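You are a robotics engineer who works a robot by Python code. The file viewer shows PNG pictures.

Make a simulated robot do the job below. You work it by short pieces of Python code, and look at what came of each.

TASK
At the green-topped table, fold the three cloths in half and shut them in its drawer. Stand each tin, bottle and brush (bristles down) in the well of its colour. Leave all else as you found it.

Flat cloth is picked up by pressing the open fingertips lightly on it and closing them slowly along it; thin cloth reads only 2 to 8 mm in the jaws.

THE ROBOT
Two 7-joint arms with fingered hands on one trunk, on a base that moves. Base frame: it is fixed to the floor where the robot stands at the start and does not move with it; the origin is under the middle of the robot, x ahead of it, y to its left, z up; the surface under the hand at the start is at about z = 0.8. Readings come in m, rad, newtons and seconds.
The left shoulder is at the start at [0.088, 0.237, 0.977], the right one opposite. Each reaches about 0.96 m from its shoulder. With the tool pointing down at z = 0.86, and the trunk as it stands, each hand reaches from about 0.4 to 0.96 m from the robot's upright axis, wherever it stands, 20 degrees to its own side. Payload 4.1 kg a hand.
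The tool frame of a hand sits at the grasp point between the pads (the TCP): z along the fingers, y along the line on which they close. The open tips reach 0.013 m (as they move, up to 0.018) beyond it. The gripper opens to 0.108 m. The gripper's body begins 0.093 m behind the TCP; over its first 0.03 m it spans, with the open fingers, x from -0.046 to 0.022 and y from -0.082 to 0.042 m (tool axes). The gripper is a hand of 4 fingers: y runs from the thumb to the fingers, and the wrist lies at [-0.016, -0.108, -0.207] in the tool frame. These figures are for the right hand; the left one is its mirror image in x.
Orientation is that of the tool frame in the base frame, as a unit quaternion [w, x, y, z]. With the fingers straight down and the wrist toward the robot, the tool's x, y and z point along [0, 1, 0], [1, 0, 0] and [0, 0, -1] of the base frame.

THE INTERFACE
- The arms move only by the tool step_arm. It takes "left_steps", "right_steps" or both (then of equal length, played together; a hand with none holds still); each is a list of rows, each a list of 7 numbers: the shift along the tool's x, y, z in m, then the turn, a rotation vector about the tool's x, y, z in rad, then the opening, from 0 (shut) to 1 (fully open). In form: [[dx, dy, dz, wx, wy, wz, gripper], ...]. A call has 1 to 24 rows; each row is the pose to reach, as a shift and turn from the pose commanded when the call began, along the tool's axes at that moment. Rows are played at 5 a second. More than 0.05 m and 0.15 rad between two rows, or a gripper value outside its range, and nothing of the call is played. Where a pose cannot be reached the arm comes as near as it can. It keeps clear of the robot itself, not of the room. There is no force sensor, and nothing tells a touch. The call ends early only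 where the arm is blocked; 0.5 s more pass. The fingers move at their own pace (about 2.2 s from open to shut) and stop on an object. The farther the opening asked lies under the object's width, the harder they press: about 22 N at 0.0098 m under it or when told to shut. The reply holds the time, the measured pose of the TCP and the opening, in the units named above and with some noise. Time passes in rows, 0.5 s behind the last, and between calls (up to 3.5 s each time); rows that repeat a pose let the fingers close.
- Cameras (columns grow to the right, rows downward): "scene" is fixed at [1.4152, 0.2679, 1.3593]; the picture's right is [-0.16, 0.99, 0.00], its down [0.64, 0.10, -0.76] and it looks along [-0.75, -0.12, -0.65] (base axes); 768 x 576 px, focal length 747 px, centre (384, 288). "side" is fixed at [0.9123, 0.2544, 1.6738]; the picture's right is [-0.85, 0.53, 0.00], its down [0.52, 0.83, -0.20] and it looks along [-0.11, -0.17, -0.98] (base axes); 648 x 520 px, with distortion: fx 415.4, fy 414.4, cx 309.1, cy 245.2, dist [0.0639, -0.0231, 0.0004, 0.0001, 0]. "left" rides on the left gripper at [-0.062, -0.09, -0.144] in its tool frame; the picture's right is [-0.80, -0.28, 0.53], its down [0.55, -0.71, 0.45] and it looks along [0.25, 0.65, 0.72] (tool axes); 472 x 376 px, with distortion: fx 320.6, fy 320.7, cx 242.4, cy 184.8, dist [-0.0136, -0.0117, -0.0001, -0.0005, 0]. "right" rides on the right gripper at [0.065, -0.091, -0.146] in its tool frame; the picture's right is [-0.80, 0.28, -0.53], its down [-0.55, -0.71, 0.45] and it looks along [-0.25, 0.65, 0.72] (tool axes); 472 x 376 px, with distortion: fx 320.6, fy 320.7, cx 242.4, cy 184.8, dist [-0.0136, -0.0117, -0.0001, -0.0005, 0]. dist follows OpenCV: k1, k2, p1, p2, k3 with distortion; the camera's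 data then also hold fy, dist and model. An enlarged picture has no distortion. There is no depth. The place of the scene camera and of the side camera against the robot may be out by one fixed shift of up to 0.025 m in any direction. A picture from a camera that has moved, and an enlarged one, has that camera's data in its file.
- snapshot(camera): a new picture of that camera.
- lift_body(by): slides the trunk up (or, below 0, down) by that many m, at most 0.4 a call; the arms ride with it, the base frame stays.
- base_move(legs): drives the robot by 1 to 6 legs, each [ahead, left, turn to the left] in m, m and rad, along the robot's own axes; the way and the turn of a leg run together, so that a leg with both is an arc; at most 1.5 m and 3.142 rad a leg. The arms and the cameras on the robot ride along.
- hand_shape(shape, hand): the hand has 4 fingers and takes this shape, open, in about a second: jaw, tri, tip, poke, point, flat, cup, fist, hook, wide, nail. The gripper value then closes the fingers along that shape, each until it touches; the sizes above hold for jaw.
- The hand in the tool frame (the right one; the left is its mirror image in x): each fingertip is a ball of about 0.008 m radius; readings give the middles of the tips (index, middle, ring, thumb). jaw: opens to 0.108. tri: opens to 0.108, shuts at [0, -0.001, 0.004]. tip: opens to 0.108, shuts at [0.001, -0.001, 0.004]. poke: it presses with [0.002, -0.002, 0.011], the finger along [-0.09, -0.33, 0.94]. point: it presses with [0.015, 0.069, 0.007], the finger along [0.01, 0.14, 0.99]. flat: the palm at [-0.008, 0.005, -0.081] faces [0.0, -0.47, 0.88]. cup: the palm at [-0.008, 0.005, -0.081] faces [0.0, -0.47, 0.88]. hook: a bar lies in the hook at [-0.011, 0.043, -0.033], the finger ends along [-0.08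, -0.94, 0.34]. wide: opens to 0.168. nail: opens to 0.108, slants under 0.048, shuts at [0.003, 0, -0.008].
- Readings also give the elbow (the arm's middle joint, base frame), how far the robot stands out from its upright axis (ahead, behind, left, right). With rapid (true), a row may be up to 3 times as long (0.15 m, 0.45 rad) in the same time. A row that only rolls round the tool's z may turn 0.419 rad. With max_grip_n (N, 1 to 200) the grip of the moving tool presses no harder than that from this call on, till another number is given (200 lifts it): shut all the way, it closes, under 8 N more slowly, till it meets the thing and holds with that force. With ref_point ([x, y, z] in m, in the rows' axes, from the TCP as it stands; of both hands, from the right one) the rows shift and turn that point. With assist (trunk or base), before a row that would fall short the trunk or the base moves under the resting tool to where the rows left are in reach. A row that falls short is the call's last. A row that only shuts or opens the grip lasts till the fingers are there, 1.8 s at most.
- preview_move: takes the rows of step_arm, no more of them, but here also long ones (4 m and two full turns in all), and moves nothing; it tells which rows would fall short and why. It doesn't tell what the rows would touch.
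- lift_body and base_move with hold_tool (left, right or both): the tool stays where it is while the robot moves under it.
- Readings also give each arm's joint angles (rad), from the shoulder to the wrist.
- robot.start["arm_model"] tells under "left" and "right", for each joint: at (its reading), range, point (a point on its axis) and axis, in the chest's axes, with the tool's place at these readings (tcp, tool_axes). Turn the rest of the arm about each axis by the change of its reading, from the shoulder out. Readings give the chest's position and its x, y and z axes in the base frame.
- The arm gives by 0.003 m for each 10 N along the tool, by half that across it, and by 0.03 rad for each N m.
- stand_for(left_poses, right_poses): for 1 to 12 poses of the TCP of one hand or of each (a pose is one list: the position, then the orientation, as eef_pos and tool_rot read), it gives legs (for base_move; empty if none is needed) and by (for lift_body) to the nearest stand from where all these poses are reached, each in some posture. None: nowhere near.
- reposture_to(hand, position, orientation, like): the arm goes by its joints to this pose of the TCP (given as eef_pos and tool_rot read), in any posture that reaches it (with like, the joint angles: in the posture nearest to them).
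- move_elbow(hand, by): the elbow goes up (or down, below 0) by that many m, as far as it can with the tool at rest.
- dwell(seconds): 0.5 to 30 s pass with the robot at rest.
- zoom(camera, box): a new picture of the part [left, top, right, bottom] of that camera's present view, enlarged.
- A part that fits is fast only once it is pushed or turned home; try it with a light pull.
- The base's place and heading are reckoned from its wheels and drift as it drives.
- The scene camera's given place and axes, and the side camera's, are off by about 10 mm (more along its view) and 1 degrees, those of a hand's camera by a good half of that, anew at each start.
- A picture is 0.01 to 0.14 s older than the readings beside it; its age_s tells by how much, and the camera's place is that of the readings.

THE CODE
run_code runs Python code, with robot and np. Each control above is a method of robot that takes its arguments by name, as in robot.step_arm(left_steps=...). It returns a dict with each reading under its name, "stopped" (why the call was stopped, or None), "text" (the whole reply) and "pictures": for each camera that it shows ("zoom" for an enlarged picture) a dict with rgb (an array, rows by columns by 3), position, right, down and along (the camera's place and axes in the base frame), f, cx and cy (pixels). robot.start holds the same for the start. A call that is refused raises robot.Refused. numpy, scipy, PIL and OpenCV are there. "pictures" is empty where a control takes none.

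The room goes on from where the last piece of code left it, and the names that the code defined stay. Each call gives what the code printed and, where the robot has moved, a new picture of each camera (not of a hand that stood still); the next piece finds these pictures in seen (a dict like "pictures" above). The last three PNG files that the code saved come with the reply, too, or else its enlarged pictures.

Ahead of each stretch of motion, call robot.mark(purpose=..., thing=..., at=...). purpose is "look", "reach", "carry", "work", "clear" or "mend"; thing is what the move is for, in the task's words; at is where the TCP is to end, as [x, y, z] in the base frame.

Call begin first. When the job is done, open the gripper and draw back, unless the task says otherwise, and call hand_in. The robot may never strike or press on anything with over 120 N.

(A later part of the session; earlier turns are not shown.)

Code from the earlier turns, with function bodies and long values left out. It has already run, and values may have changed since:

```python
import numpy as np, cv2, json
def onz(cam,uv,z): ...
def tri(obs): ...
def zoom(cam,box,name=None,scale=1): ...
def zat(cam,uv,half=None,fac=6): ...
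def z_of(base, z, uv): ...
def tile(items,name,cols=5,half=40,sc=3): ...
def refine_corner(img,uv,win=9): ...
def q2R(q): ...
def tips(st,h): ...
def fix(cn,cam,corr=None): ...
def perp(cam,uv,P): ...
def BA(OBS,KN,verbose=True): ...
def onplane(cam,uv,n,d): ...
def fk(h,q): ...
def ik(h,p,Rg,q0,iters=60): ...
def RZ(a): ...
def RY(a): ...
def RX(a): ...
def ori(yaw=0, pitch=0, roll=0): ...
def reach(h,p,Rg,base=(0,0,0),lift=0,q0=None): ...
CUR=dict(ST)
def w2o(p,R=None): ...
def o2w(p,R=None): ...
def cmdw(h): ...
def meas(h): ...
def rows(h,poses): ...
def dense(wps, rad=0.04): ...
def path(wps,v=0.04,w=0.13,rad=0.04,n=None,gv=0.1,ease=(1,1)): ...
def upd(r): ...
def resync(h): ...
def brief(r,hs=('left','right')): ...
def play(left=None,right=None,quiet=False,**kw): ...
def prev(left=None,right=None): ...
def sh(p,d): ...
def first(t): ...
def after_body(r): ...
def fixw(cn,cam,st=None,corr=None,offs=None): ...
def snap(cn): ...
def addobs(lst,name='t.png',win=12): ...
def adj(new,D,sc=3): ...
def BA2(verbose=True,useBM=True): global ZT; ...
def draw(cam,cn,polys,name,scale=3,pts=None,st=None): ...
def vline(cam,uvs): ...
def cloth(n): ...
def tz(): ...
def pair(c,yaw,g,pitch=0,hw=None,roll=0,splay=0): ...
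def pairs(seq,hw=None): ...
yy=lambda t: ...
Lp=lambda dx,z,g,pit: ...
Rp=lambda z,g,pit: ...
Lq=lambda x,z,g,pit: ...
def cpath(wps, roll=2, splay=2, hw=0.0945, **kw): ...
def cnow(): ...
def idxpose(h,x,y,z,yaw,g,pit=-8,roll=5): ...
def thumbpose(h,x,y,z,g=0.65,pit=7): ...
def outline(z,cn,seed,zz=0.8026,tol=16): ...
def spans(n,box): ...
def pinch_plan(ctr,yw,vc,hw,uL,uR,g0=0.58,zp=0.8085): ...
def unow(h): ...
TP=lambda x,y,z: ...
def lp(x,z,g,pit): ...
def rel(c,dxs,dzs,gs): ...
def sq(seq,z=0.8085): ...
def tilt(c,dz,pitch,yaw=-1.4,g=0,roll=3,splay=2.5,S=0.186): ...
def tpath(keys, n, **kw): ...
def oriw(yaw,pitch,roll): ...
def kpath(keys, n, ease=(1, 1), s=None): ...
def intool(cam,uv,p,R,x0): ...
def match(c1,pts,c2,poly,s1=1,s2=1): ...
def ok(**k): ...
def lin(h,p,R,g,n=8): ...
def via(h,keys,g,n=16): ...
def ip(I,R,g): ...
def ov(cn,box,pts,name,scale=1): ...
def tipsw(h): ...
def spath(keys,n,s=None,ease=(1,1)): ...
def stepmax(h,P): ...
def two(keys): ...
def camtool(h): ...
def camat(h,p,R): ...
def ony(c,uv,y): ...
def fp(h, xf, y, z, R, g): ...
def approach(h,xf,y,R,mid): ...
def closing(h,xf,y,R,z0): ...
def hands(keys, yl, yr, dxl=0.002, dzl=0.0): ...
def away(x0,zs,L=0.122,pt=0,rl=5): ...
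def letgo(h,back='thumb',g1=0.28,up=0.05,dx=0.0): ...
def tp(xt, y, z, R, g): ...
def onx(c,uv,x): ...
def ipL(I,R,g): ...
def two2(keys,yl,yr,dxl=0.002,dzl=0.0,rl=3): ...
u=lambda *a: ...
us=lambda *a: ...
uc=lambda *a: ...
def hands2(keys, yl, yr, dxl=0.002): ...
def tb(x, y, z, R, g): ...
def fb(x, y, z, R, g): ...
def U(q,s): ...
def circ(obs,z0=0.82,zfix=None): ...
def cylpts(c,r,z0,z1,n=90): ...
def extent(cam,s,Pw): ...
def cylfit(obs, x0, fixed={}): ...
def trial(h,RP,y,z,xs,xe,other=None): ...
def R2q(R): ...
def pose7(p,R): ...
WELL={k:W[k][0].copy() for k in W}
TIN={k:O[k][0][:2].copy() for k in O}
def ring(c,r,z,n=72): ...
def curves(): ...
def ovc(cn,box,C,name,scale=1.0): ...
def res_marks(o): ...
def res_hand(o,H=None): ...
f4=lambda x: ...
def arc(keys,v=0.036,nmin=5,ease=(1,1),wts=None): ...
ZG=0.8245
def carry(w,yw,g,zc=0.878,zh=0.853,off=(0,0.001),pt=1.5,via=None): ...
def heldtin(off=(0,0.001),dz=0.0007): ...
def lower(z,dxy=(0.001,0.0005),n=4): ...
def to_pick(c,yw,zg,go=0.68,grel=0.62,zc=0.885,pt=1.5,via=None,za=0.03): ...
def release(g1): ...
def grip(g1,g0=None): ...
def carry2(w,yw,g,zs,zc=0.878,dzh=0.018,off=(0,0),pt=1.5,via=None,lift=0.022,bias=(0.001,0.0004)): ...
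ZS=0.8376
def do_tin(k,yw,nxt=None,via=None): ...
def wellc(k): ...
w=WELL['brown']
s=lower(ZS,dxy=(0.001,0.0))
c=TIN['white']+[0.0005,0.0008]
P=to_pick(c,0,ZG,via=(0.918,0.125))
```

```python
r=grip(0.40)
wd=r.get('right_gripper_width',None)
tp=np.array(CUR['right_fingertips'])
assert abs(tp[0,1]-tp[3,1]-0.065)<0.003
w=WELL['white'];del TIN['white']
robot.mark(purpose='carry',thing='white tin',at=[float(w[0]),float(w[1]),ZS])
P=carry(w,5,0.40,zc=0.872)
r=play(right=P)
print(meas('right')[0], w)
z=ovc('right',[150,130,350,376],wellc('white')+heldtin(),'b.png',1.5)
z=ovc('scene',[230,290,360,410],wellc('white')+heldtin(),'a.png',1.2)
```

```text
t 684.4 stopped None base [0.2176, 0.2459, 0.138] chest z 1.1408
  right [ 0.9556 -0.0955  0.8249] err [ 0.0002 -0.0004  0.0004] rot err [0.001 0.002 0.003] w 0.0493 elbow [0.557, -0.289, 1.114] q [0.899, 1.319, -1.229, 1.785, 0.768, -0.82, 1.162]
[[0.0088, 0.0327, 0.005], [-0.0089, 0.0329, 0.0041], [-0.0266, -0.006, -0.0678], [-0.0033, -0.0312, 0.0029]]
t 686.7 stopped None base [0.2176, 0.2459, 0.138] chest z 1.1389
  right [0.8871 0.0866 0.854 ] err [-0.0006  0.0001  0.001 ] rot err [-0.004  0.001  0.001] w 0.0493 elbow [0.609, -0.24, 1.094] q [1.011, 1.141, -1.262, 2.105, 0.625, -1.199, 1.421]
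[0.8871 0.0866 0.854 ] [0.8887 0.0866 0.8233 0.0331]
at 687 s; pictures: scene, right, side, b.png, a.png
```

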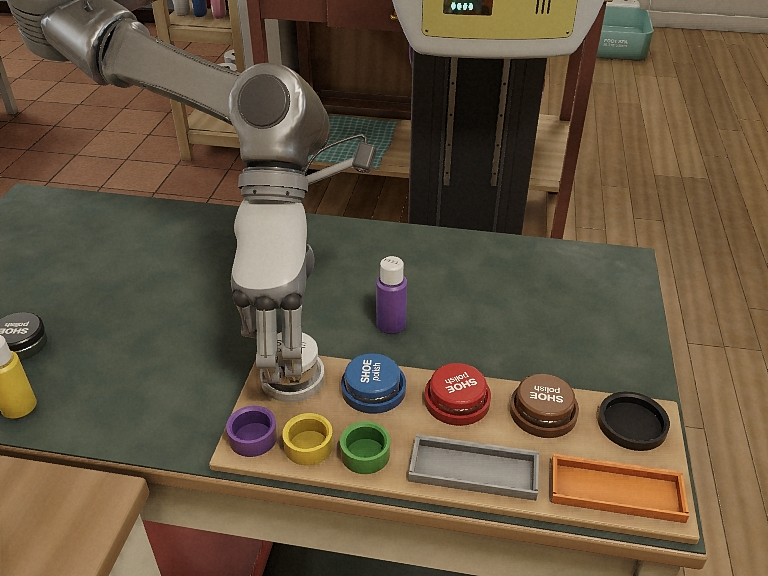

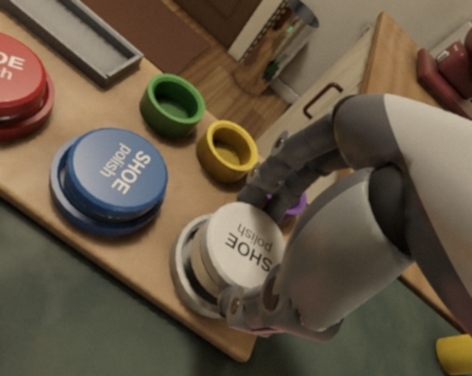

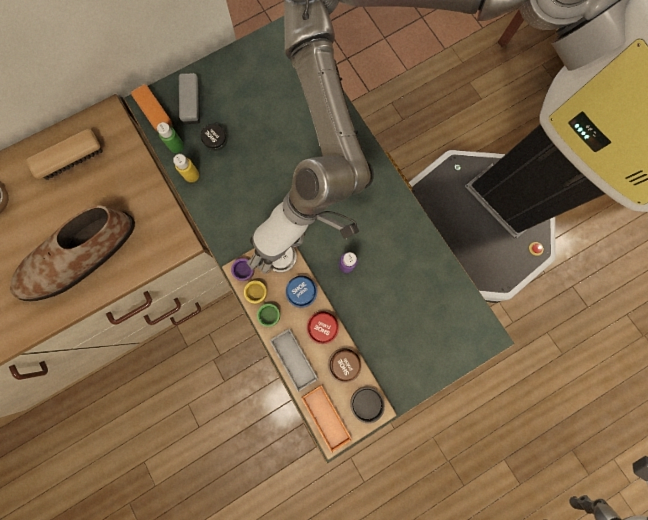

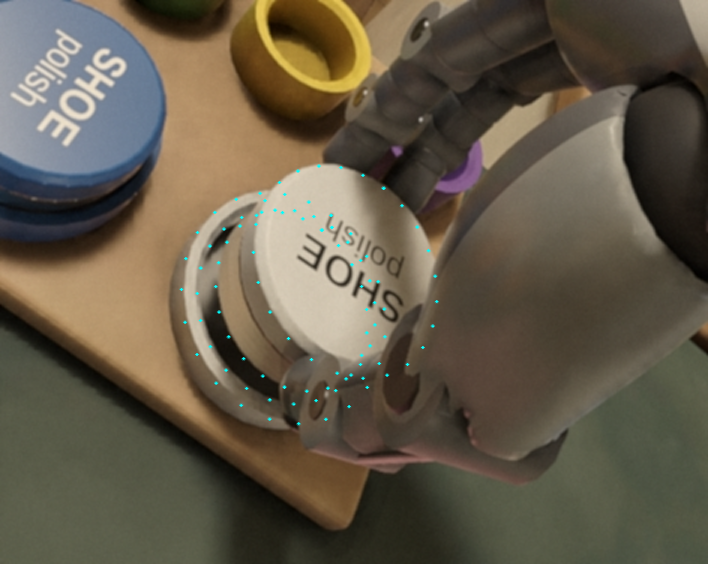

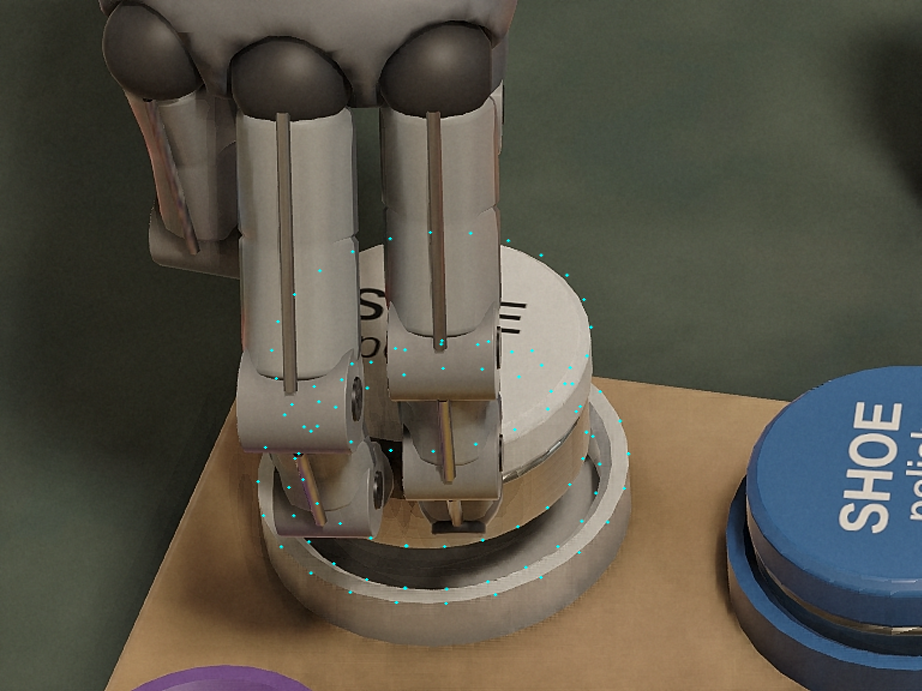

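```python
s=lower(ZS,dxy=(-0.0008,0.0))
print(s, meas('right')[0])
z=ovc('scene',[230,290,360,410],wellc('white')+heldtin(),'a.png',1.0)
z=ovc('right',[150,130,350,376],wellc('white')+heldtin(),'b.png',1.3)
```

```text
t 688.0 stopped None base [0.2176, 0.2459, 0.138] chest z 1.1388
  right [0.8861 0.0867 0.8391] err [-0.0008  0.0001  0.0015] rot err [-0.004  0.001  0.001] w 0.0493 elbow [0.608, -0.24, 1.085] q [0.984, 1.127, -1.269, 2.091, 0.592, -1.187, 1.428]
True [0.8861 0.0867 0.8391]
at 688 s; pictures: scene, right, side, a.png, b.png
```

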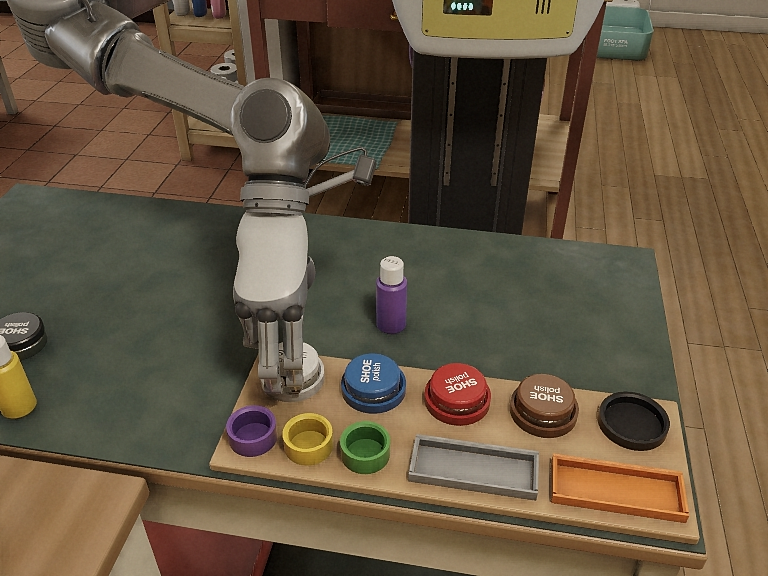

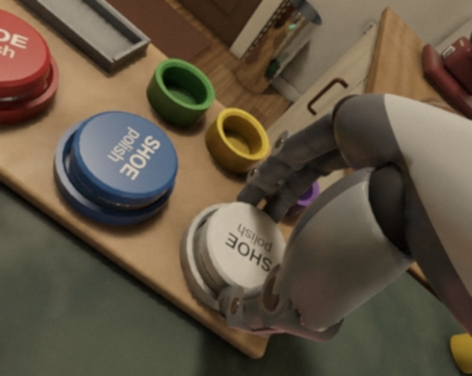

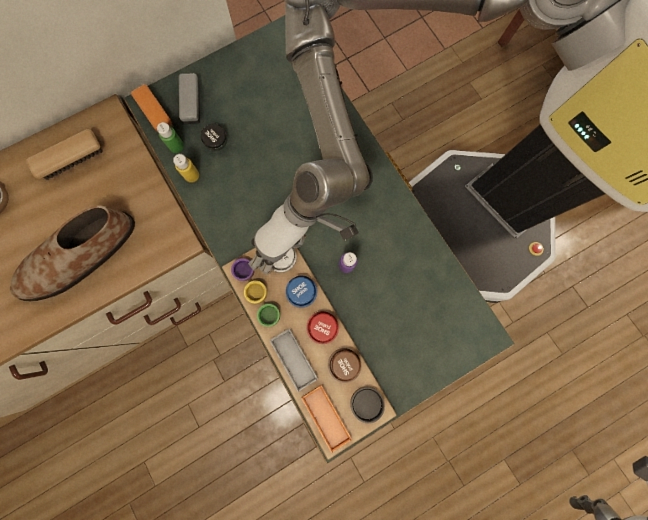

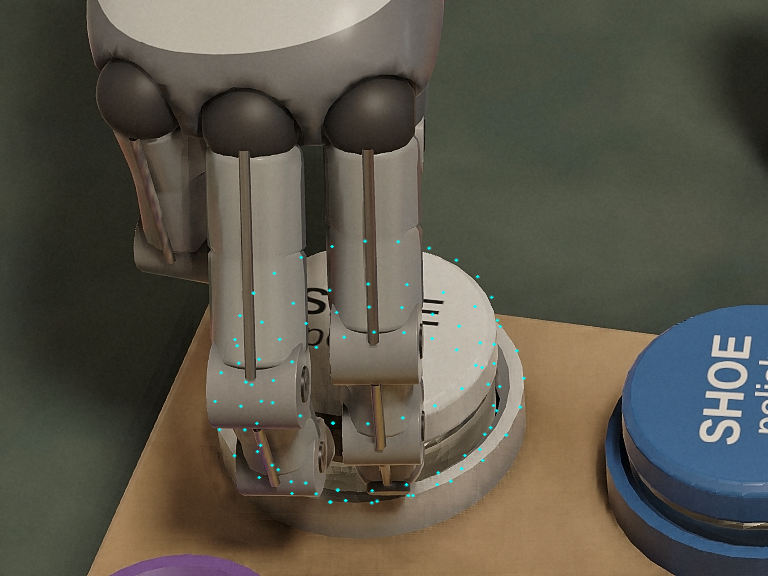

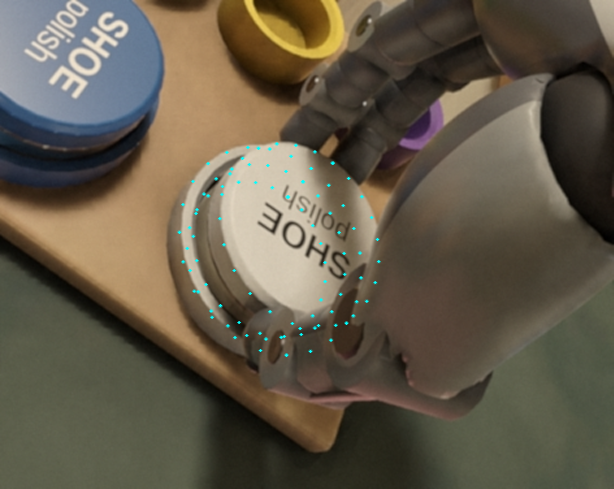

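```python
for yw in (6,15,25,30):
    P=to_pick(TIN['black']+[0.0003,0.0006],yw,ZG,via=(0.865,-0.07))
    print(yw,len(P)); 
    try: print(prev(right=P))
    except Exception as e: print(e)
print([ (j['range']) for j in robot.start['arm_model']['right']['joints']] if 'joints' in robot.start['arm_model']['right'] else robot.start['arm_model']['right'])
```

```text
6 14
every row is in reach
right fingertips at the last pose, as now bent (base frame): [[0.906, -0.216, 0.821], [0.908, -0.235, 0.822], [0.87, -0.257, 0.896], [0.844, -0.236, 0.821]]
15 14
every row is in reach
right fingertips at the last pose, as now bent (base frame): [[0.903, -0.211, 0.821], [0.909, -0.229, 0.822], [0.875, -0.257, 0.896], [0.845, -0.241, 0.821]]
25 14
every row is in reach
right fingertips at the last pose, as now bent (base frame): [[0.9, -0.206, 0.821], [0.908, -0.223, 0.822], [0.88, -0.257, 0.896], [0.848, -0.246, 0.821]]
30 14
every row is in reach
right fingertips at the last pose, as now bent (base frame): [[0.898, -0.204, 0.821], [0.907, -0.221, 0.822], [0.882, -0.256, 0.896], [0.849, -0.248, 0.821]]
{'at': [1.18944, 1.1781, -0.6901, 1.74097, -1.95721, 1.49487, -2.39948], 'range': [[-1.15192, 2.96706], [-0.40143, 2.56563], [-2.56563, 2.56563], [0.03491, 2.51327], [-2.86234, 2.86234], [-2.00713, 2.00713], [-3.00197, 3.00197]], 'point': [[0.066, -0.1656, 0.0006], [0.0861, -0.2352, 0.0137], [0.1542, -0.3277, 0.014], [0.3364, -0.5263, 0.0272], [0.4252, -0.4772, 0.0702], [0.5314, -0.2778, 0.1301], [0.5648, -0.2777, 0.0865]], 'axis': [[-0.0012, -0.9553, 0.2956], [-0.3685, -0.2743, -0.8882], [0.5927, -0.8054, 0.0029], [-0.3177, -0.2305, 0.9198], [0.6291, 0.6745, 0.3863], [-0.5375, 0.7365, -0.4107], [0.6077, 0.0006, -0.7942]], 'slides': [False, False, False, False, False, False, False], 'tcp':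 [0.6411, -0.2615, -0.076], 'tool_axes': [[-0.0011, 1.0, -0.0001], [1.0, 0.0011, 0.0074], [0.0074, -0.0001, -1.0]]}
at 688 s; pictures: scene, side
```

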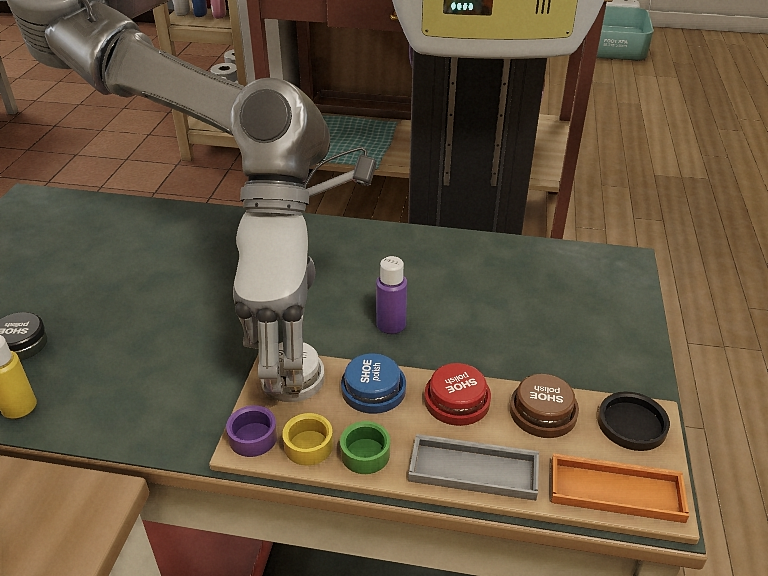

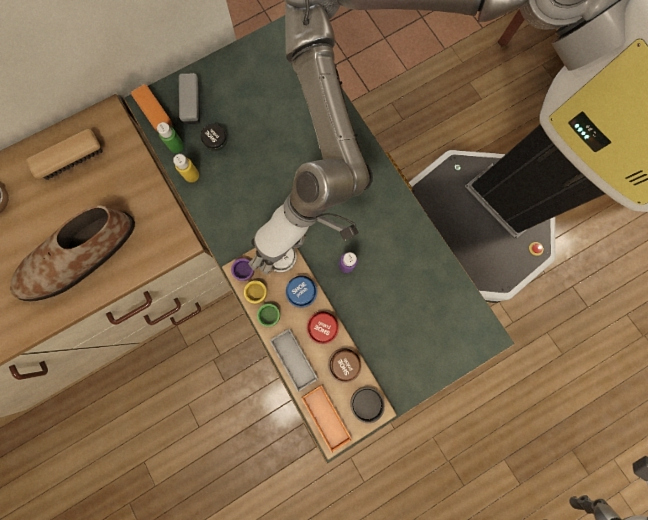

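```python
robot.mark(purpose='clear',thing='white tin',at=[0.886,0.087,0.86])
release(0.62)
t=TIN['black']+[0.0,0.0004]
p0,R0,_=cmdw('right')
keys=[((p0[0],p0[1]-0.001,p0[2]+0.022),ori(5,1.5),0.62),((0.88,0.05,0.878),ori(8,1.5),0.66),((0.857,-0.07,0.882),ori(17,1.5),0.66),((0.857,-0.195,0.874),ori(24,1.5),0.66),((*t,ZG+0.028),ori(25,1.5),0.66),((*t,ZG),ori(25,1.5),0.66)]
P=arc(keys,v=0.038,wts=[1.5,1.1,1,1,1.4,1.7])
print(len(P),ok(right=P))
robot.mark(purpose='reach',thing='black tin',at=[float(t[0]),float(t[1]),ZG])
r=play(right=P)
print(meas('right')[0])
z=ovc('right',[170,150,330,370],[ring(TIN['black'],0.0278,0.8245)],'b.png',1.3)
z=ovc('scene',[240,330,430,430],[ring(WELL['white'],0.0265,0.8385)],'a.png',1.0)
```

```text
14 OK
t 693.0 stopped None base [0.2176, 0.2459, 0.138] chest z 1.1383
  right [ 0.8735 -0.2294  0.8249] err [-0.0003 -0.0007  0.0004] rot err [ 0.002 -0.001  0.001] w 0.0707 elbow [0.473, -0.335, 1.191] q [0.899, 1.646, -1.356, 1.775, 1.613, -0.379, 0.03]
[ 0.8735 -0.2294  0.8249]
at 693 s; pictures: scene, right, side, b.png, a.png
```

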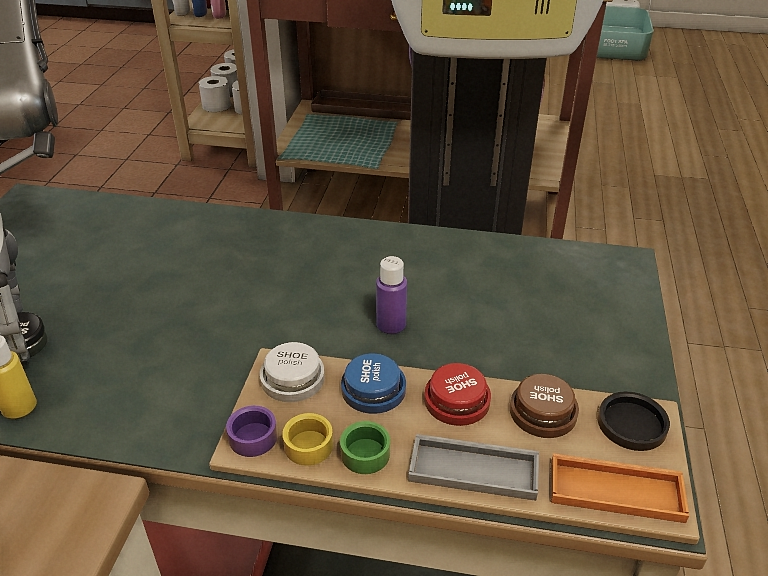

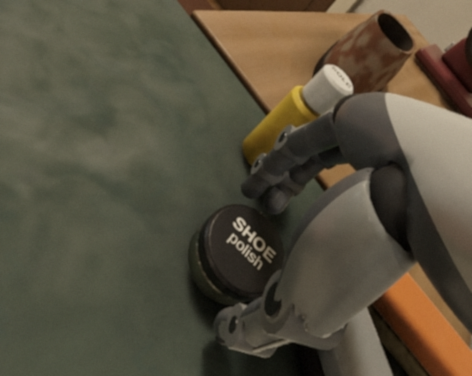

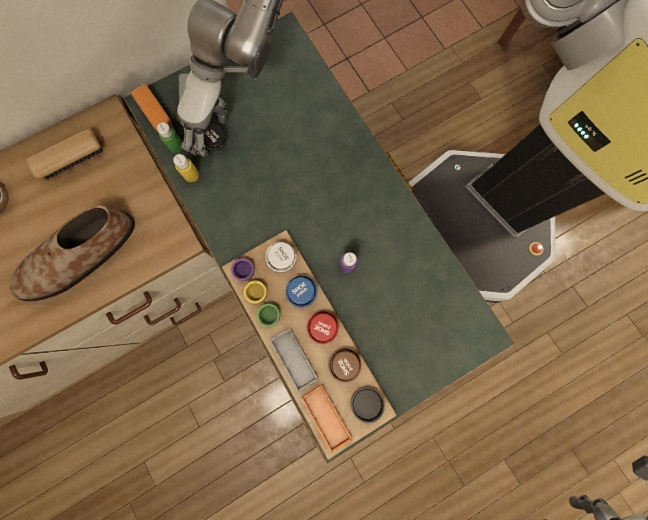

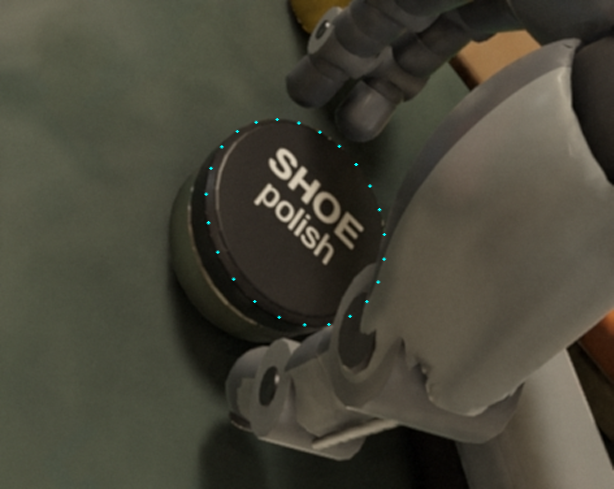

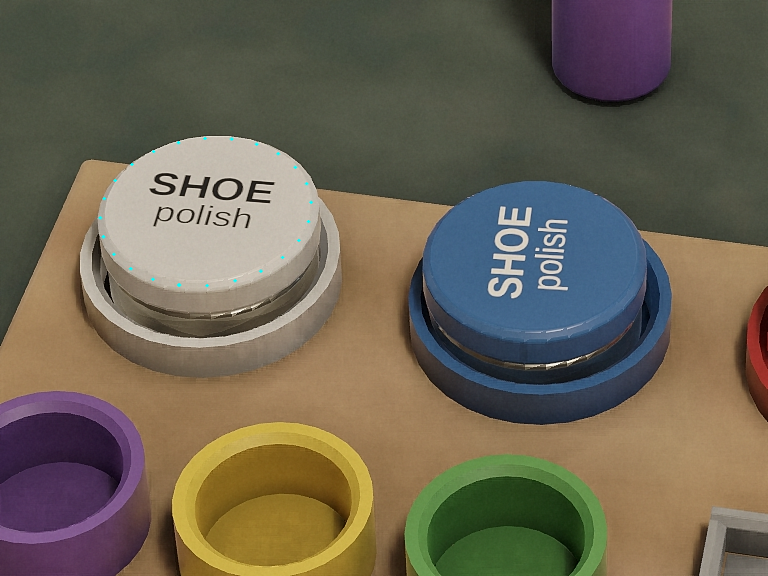

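```python
BOT={'purple':np.array([0.778,0.174]),'yellow':np.array([0.961,-0.181]),'green':np.array([0.957,-0.260])}
def botc(c,z0=0.7996): return [ring(c,0.0165,z0+0.002),ring(c,0.0165,z0+0.068),ring(c,0.01225,z0+0.0924)]
cY1=ovc('right',[225,50,385,180],botc(BOT['yellow']),'a.png',1.8)
cB1=ovc('right',[300,240,472,376],[],'b.png',1.8)
cS1=ovc('side',[120,70,240,190],botc(BOT['yellow'])+botc(BOT['green']),'c.png',1.5)
```

```text
at 693 s; pictures: a.png, b.png, c.png
```

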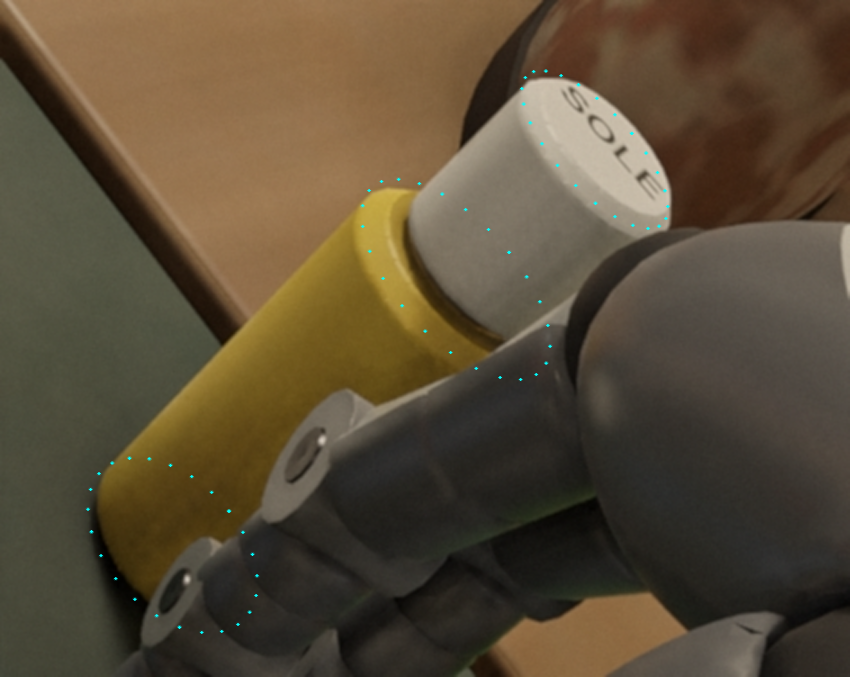

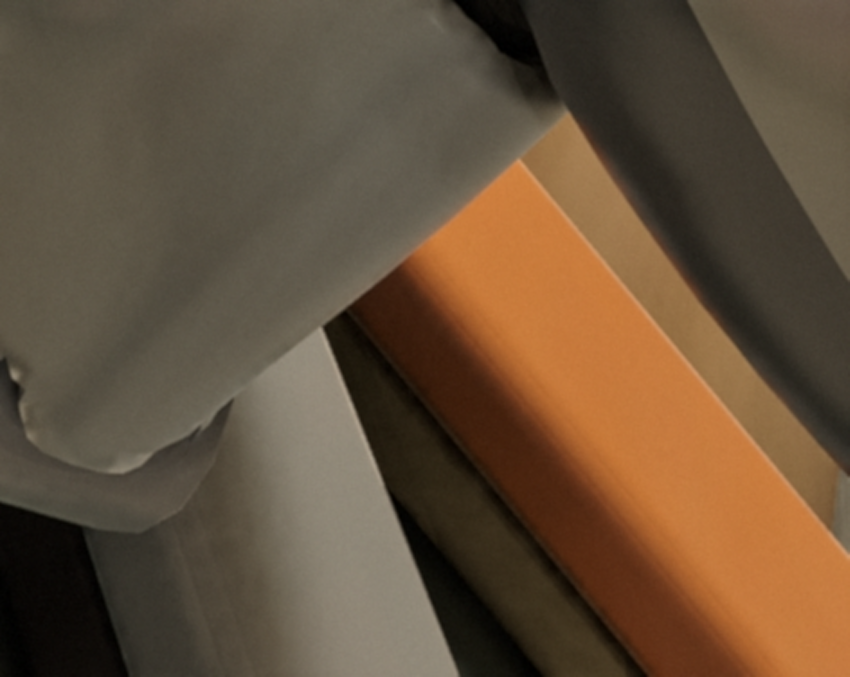

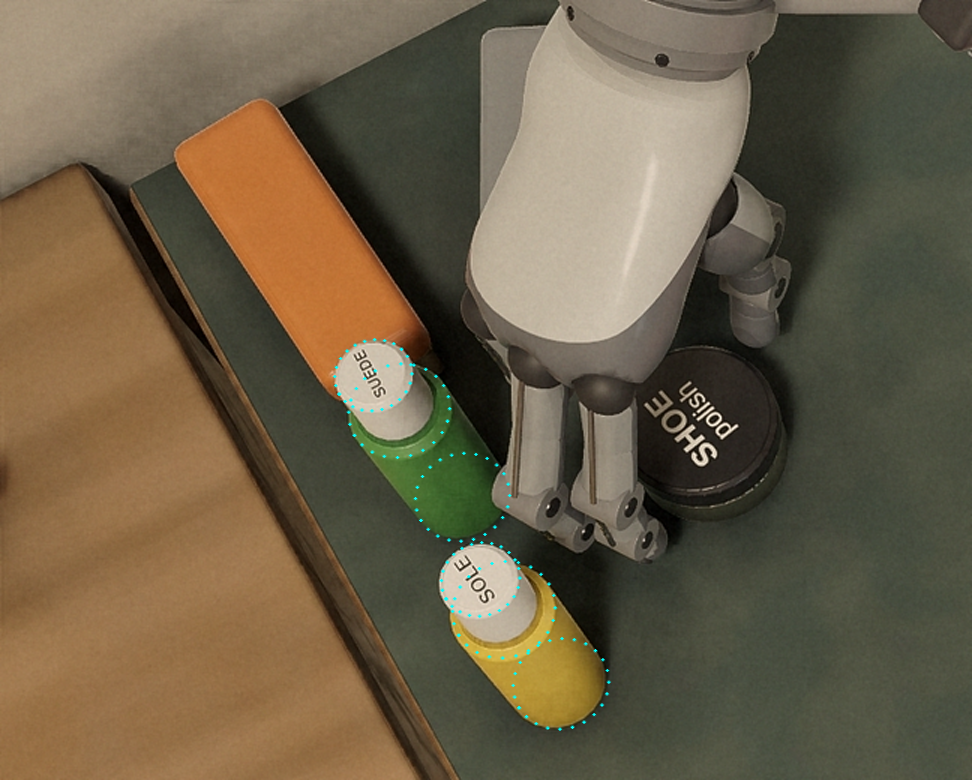

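```python
r=grip(0.40)
tp=np.array(CUR['right_fingertips'])
assert abs(tp[0,1]-tp[3,1]-0.065)<0.003
w=WELL['black'];del TIN['black']
p0,R0,_=cmdw('right');Rw=ori(25,1.5)
t=w[:2]-(Rw@np.array([0,0.001,0]))[:2]+[0.0005,0]
keys=[((p0[0]-0.001,p0[1]+0.002,p0[2]+0.022),R0,0.4),((0.864,-0.185,0.872),R0,0.4),((0.877,0.10,0.888),ori(22,1.5),0.4),((t[0]-0.002,t[1]-0.035,0.879),Rw,0.4),((*t,0.853),Rw,0.4)]
P=arc(keys,v=0.040,wts=[1.6,1.1,1,1,1.6])
print(len(P),ok(right=P[:24]))
robot.mark(purpose='carry',thing='black tin',at=[float(w[0]),float(w[1]),ZS])
r=play(right=P)
print(meas('right')[0], w)
z=ovc('right',[150,130,350,376],wellc('black')+heldtin(),'b.png',1.5)
z=ovc('scene',[570,340,700,460],wellc('black')+heldtin(),'a.png',1.2)
```

```text
t 695.1 stopped None base [0.2176, 0.2459, 0.138] chest z 1.1383
  right [ 0.8735 -0.2294  0.8251] err [-0.0003 -0.0007  0.0006] rot err [ 0.002 -0.001  0.001] w 0.0493 elbow [0.473, -0.335, 1.191] q [0.899, 1.646, -1.356, 1.775, 1.611, -0.377, 0.031]
[[0.0102, 0.0327, 0.0042], [-0.0084, 0.0325, 0.003], [-0.0273, -0.0055, -0.0699], [-0.0033, -0.0326, 0.003]]
21 OK
t 700.5 stopped None base [0.2176, 0.2459, 0.138] chest z 1.1376
  right [0.8958 0.4306 0.8535] err [-0.0007  0.0009  0.0005] rot err [-0.002  0.001 -0.002] w 0.0483 elbow [0.709, 0.033, 1.068] q [1.309, 0.412, -1.365, 1.597, 0.702, -1.203, 1.292]
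[0.8958 0.4306 0.8535] [0.897  0.4301 0.8227 0.0331]
at 701 s; pictures: scene, right, side, b.png, a.png
```

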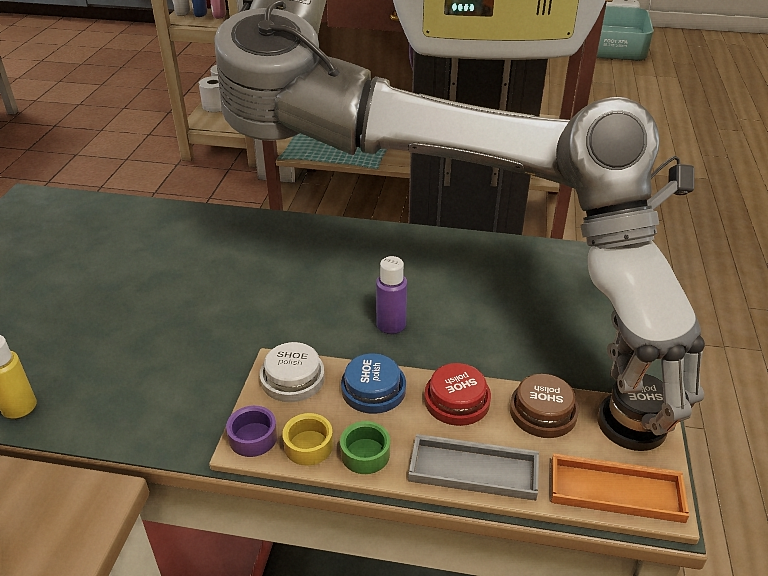

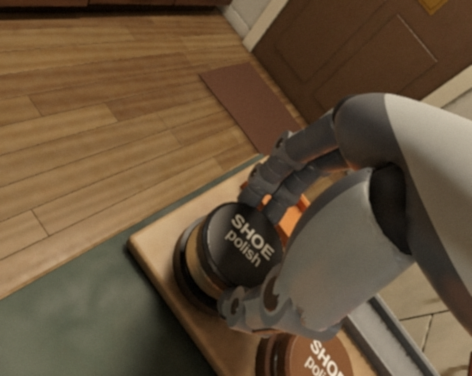

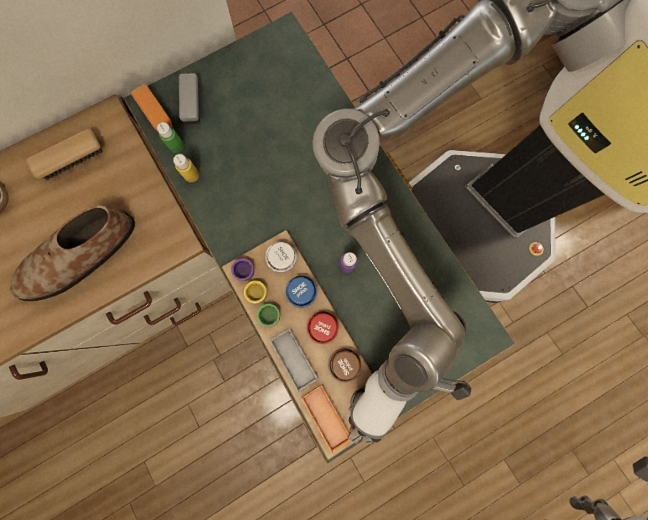

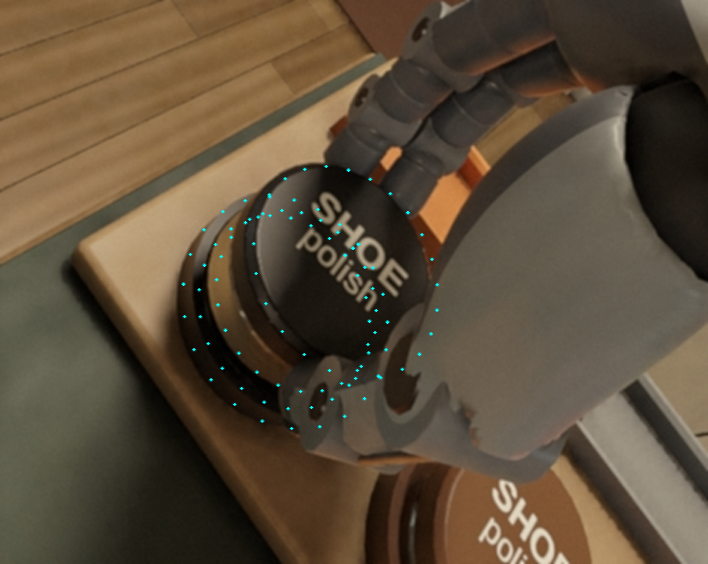

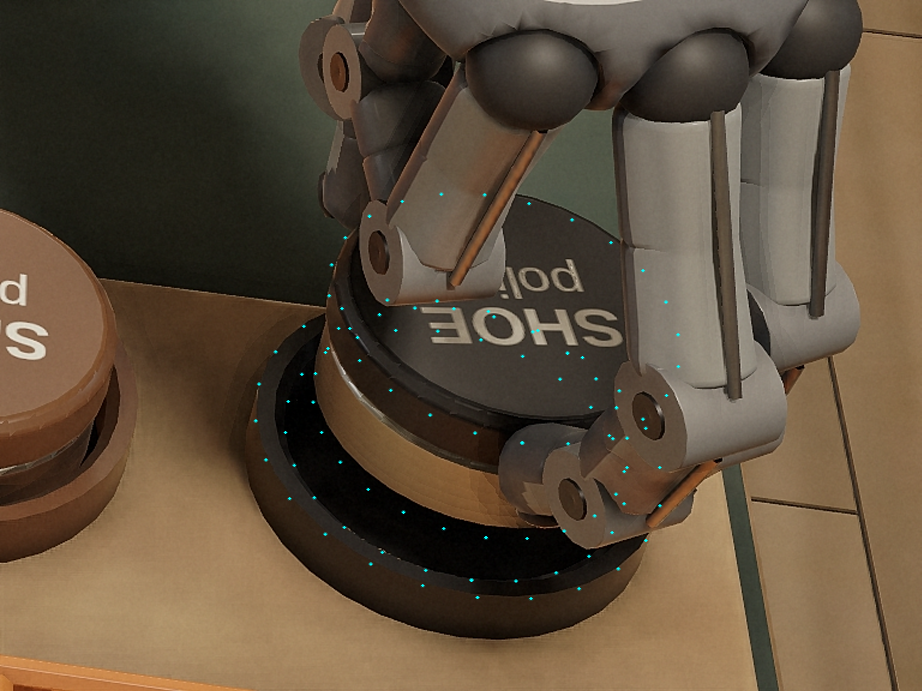

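```python
p,R,g=cmdw('right');e=p+[0.0018,-0.0016,0]
r=play(right=[(np.array([e[0],e[1],0.8515]),R,g),(np.array([e[0],e[1],0.847]),R,g),(np.array([e[0],e[1],0.8415]),R,g),(np.array([e[0],e[1],0.8385]),R,g),(np.array([e[0],e[1],ZS]),R,g)])
print(meas('right')[0])
z=ovc('scene',[570,340,700,460],wellc('black')+heldtin(),'a.png',1.0)
z=ovc('right',[150,130,350,376],wellc('black')+heldtin(),'b.png',1.3)
```

```text
t 702.0 stopped None base [0.2177, 0.2459, 0.138] chest z 1.1376
  right [0.8979 0.4286 0.8382] err [-0.0004  0.0005  0.0006] rot err [-0.002  0.001 -0.002] w 0.0483 elbow [0.706, 0.032, 1.058] q [1.286, 0.405, -1.375, 1.578, 0.679, -1.182, 1.29]
[0.8979 0.4286 0.8382]
at 702 s; pictures: scene, right, side, a.png, b.png
```

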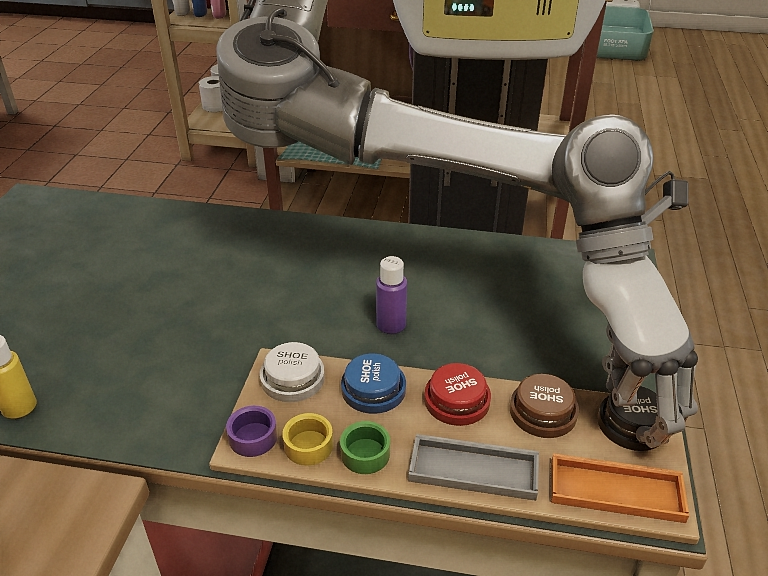

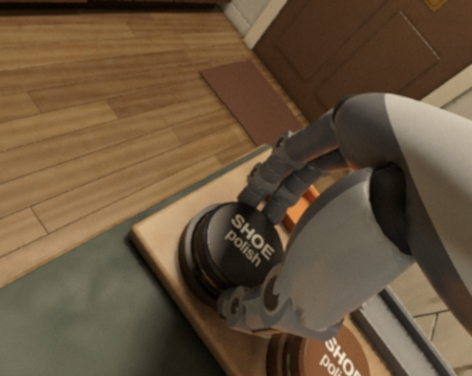

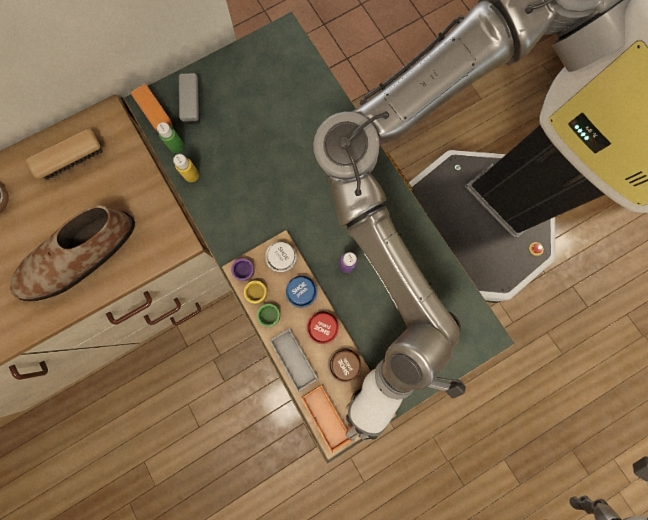

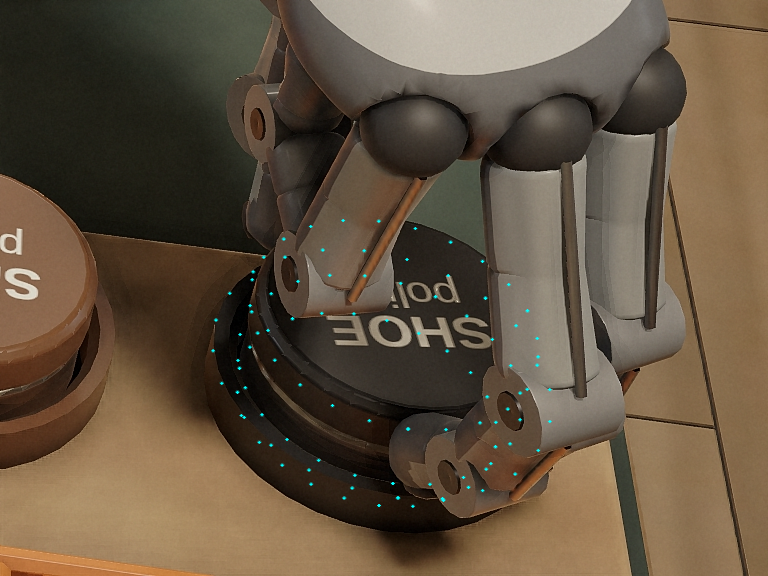

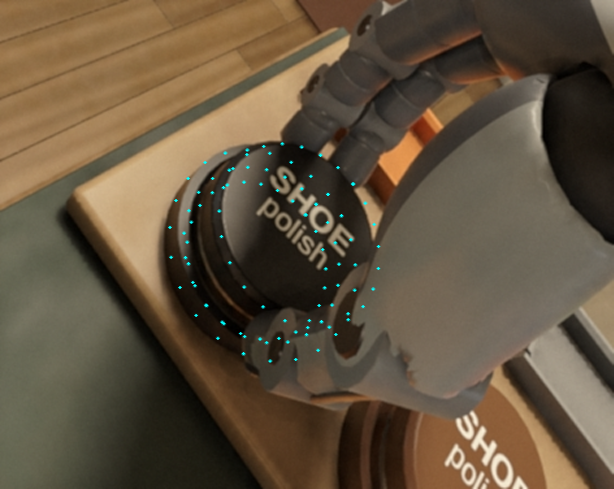

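```python
c1=ovc('scene',[345,245,440,345],botc(BOT['purple']),'a.png',1.3)
c2=ovc('side',[320,240,380,290],botc(BOT['purple']),'b.png',1.0)
C=[]
for k in('purple','yellow','green'):
    w=WELL[k];C+=[ring(w,w[3],w[2]),ring(w,0.018,w[2]-0.002),ring(w,0.018,0.8125)]
c3=ovc('scene',[220,390,400,490],C,'c.png',1.5)
```

```text
at 702 s; pictures: a.png, b.png, c.png
```

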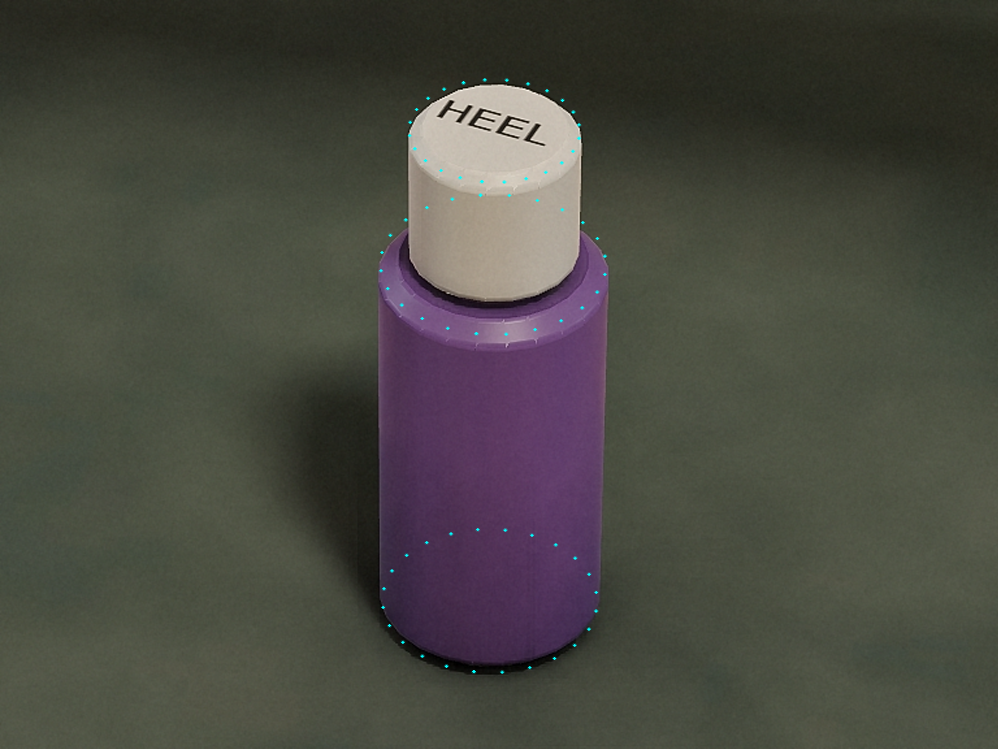

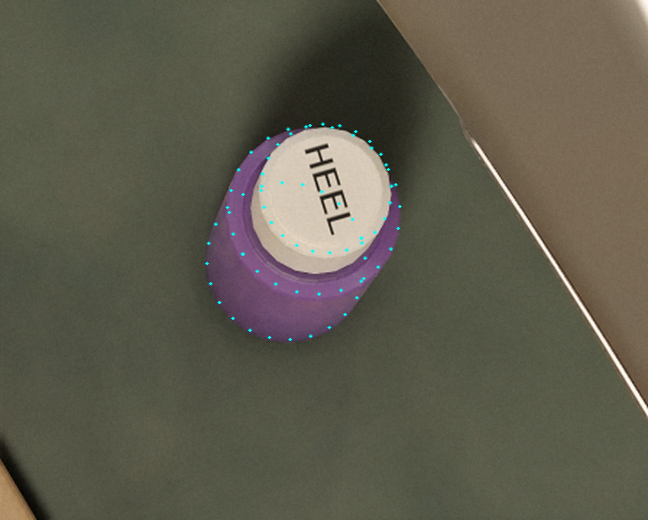

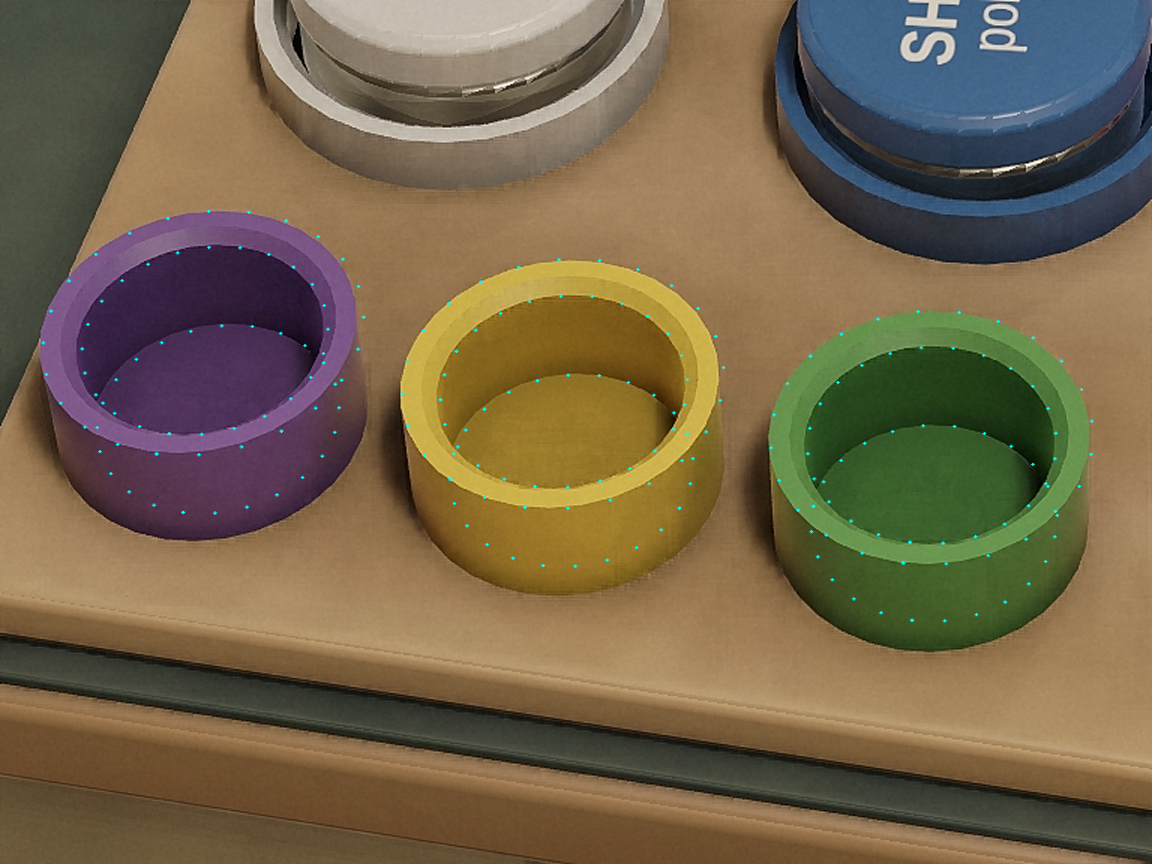

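```python
robot.mark(purpose='clear',thing='black tin',at=[0.898,0.428,0.86])
release(0.62)
ZB=0.860
t=BOT['purple']+[0.0,0.0005]
p0,R0,_=cmdw('right');Rg=ori(8,1.0)
keys=[((p0[0],p0[1]-0.001,p0[2]+0.024),R0,0.62),((0.884,0.395,0.893),ori(23,1.5),0.60),((0.825,0.275,0.925),ori(15,1.2),0.58),((t[0]+0.010,t[1]+0.025,0.922),ori(9,1),0.56),((*t,0.895),Rg,0.56),((*t,ZB),Rg,0.56)]
P=arc(keys,v=0.038,wts=[1.5,1.1,1,1,1.4,1.6])
print(len(P),ok(right=P))
robot.mark(purpose='reach',thing='purple bottle',at=[float(t[0]),float(t[1]),ZB])
r=play(right=P)
print(meas('right')[0])
z=ovc('right',[150,150,330,376],botc(BOT['purple']),'b.png',1.5)
z=ovc('scene',[500,360,690,460],[ring(WELL['black'],0.0265,0.8385)],'a.png',1.0)
```

```text
13 OK
t 706.7 stopped None base [0.2176, 0.2459, 0.138] chest z 1.1379
  right [0.7773 0.1742 0.8613] err [-0.0007 -0.0003  0.0013] rot err [ 0.002 -0.002  0.003] w 0.0611 elbow [0.636, -0.202, 1.07] q [1.037, 1.005, -1.33, 2.391, 0.529, -1.501, 1.637]
[0.7773 0.1742 0.8613]
at 707 s; pictures: scene, right, side, b.png, a.png
```

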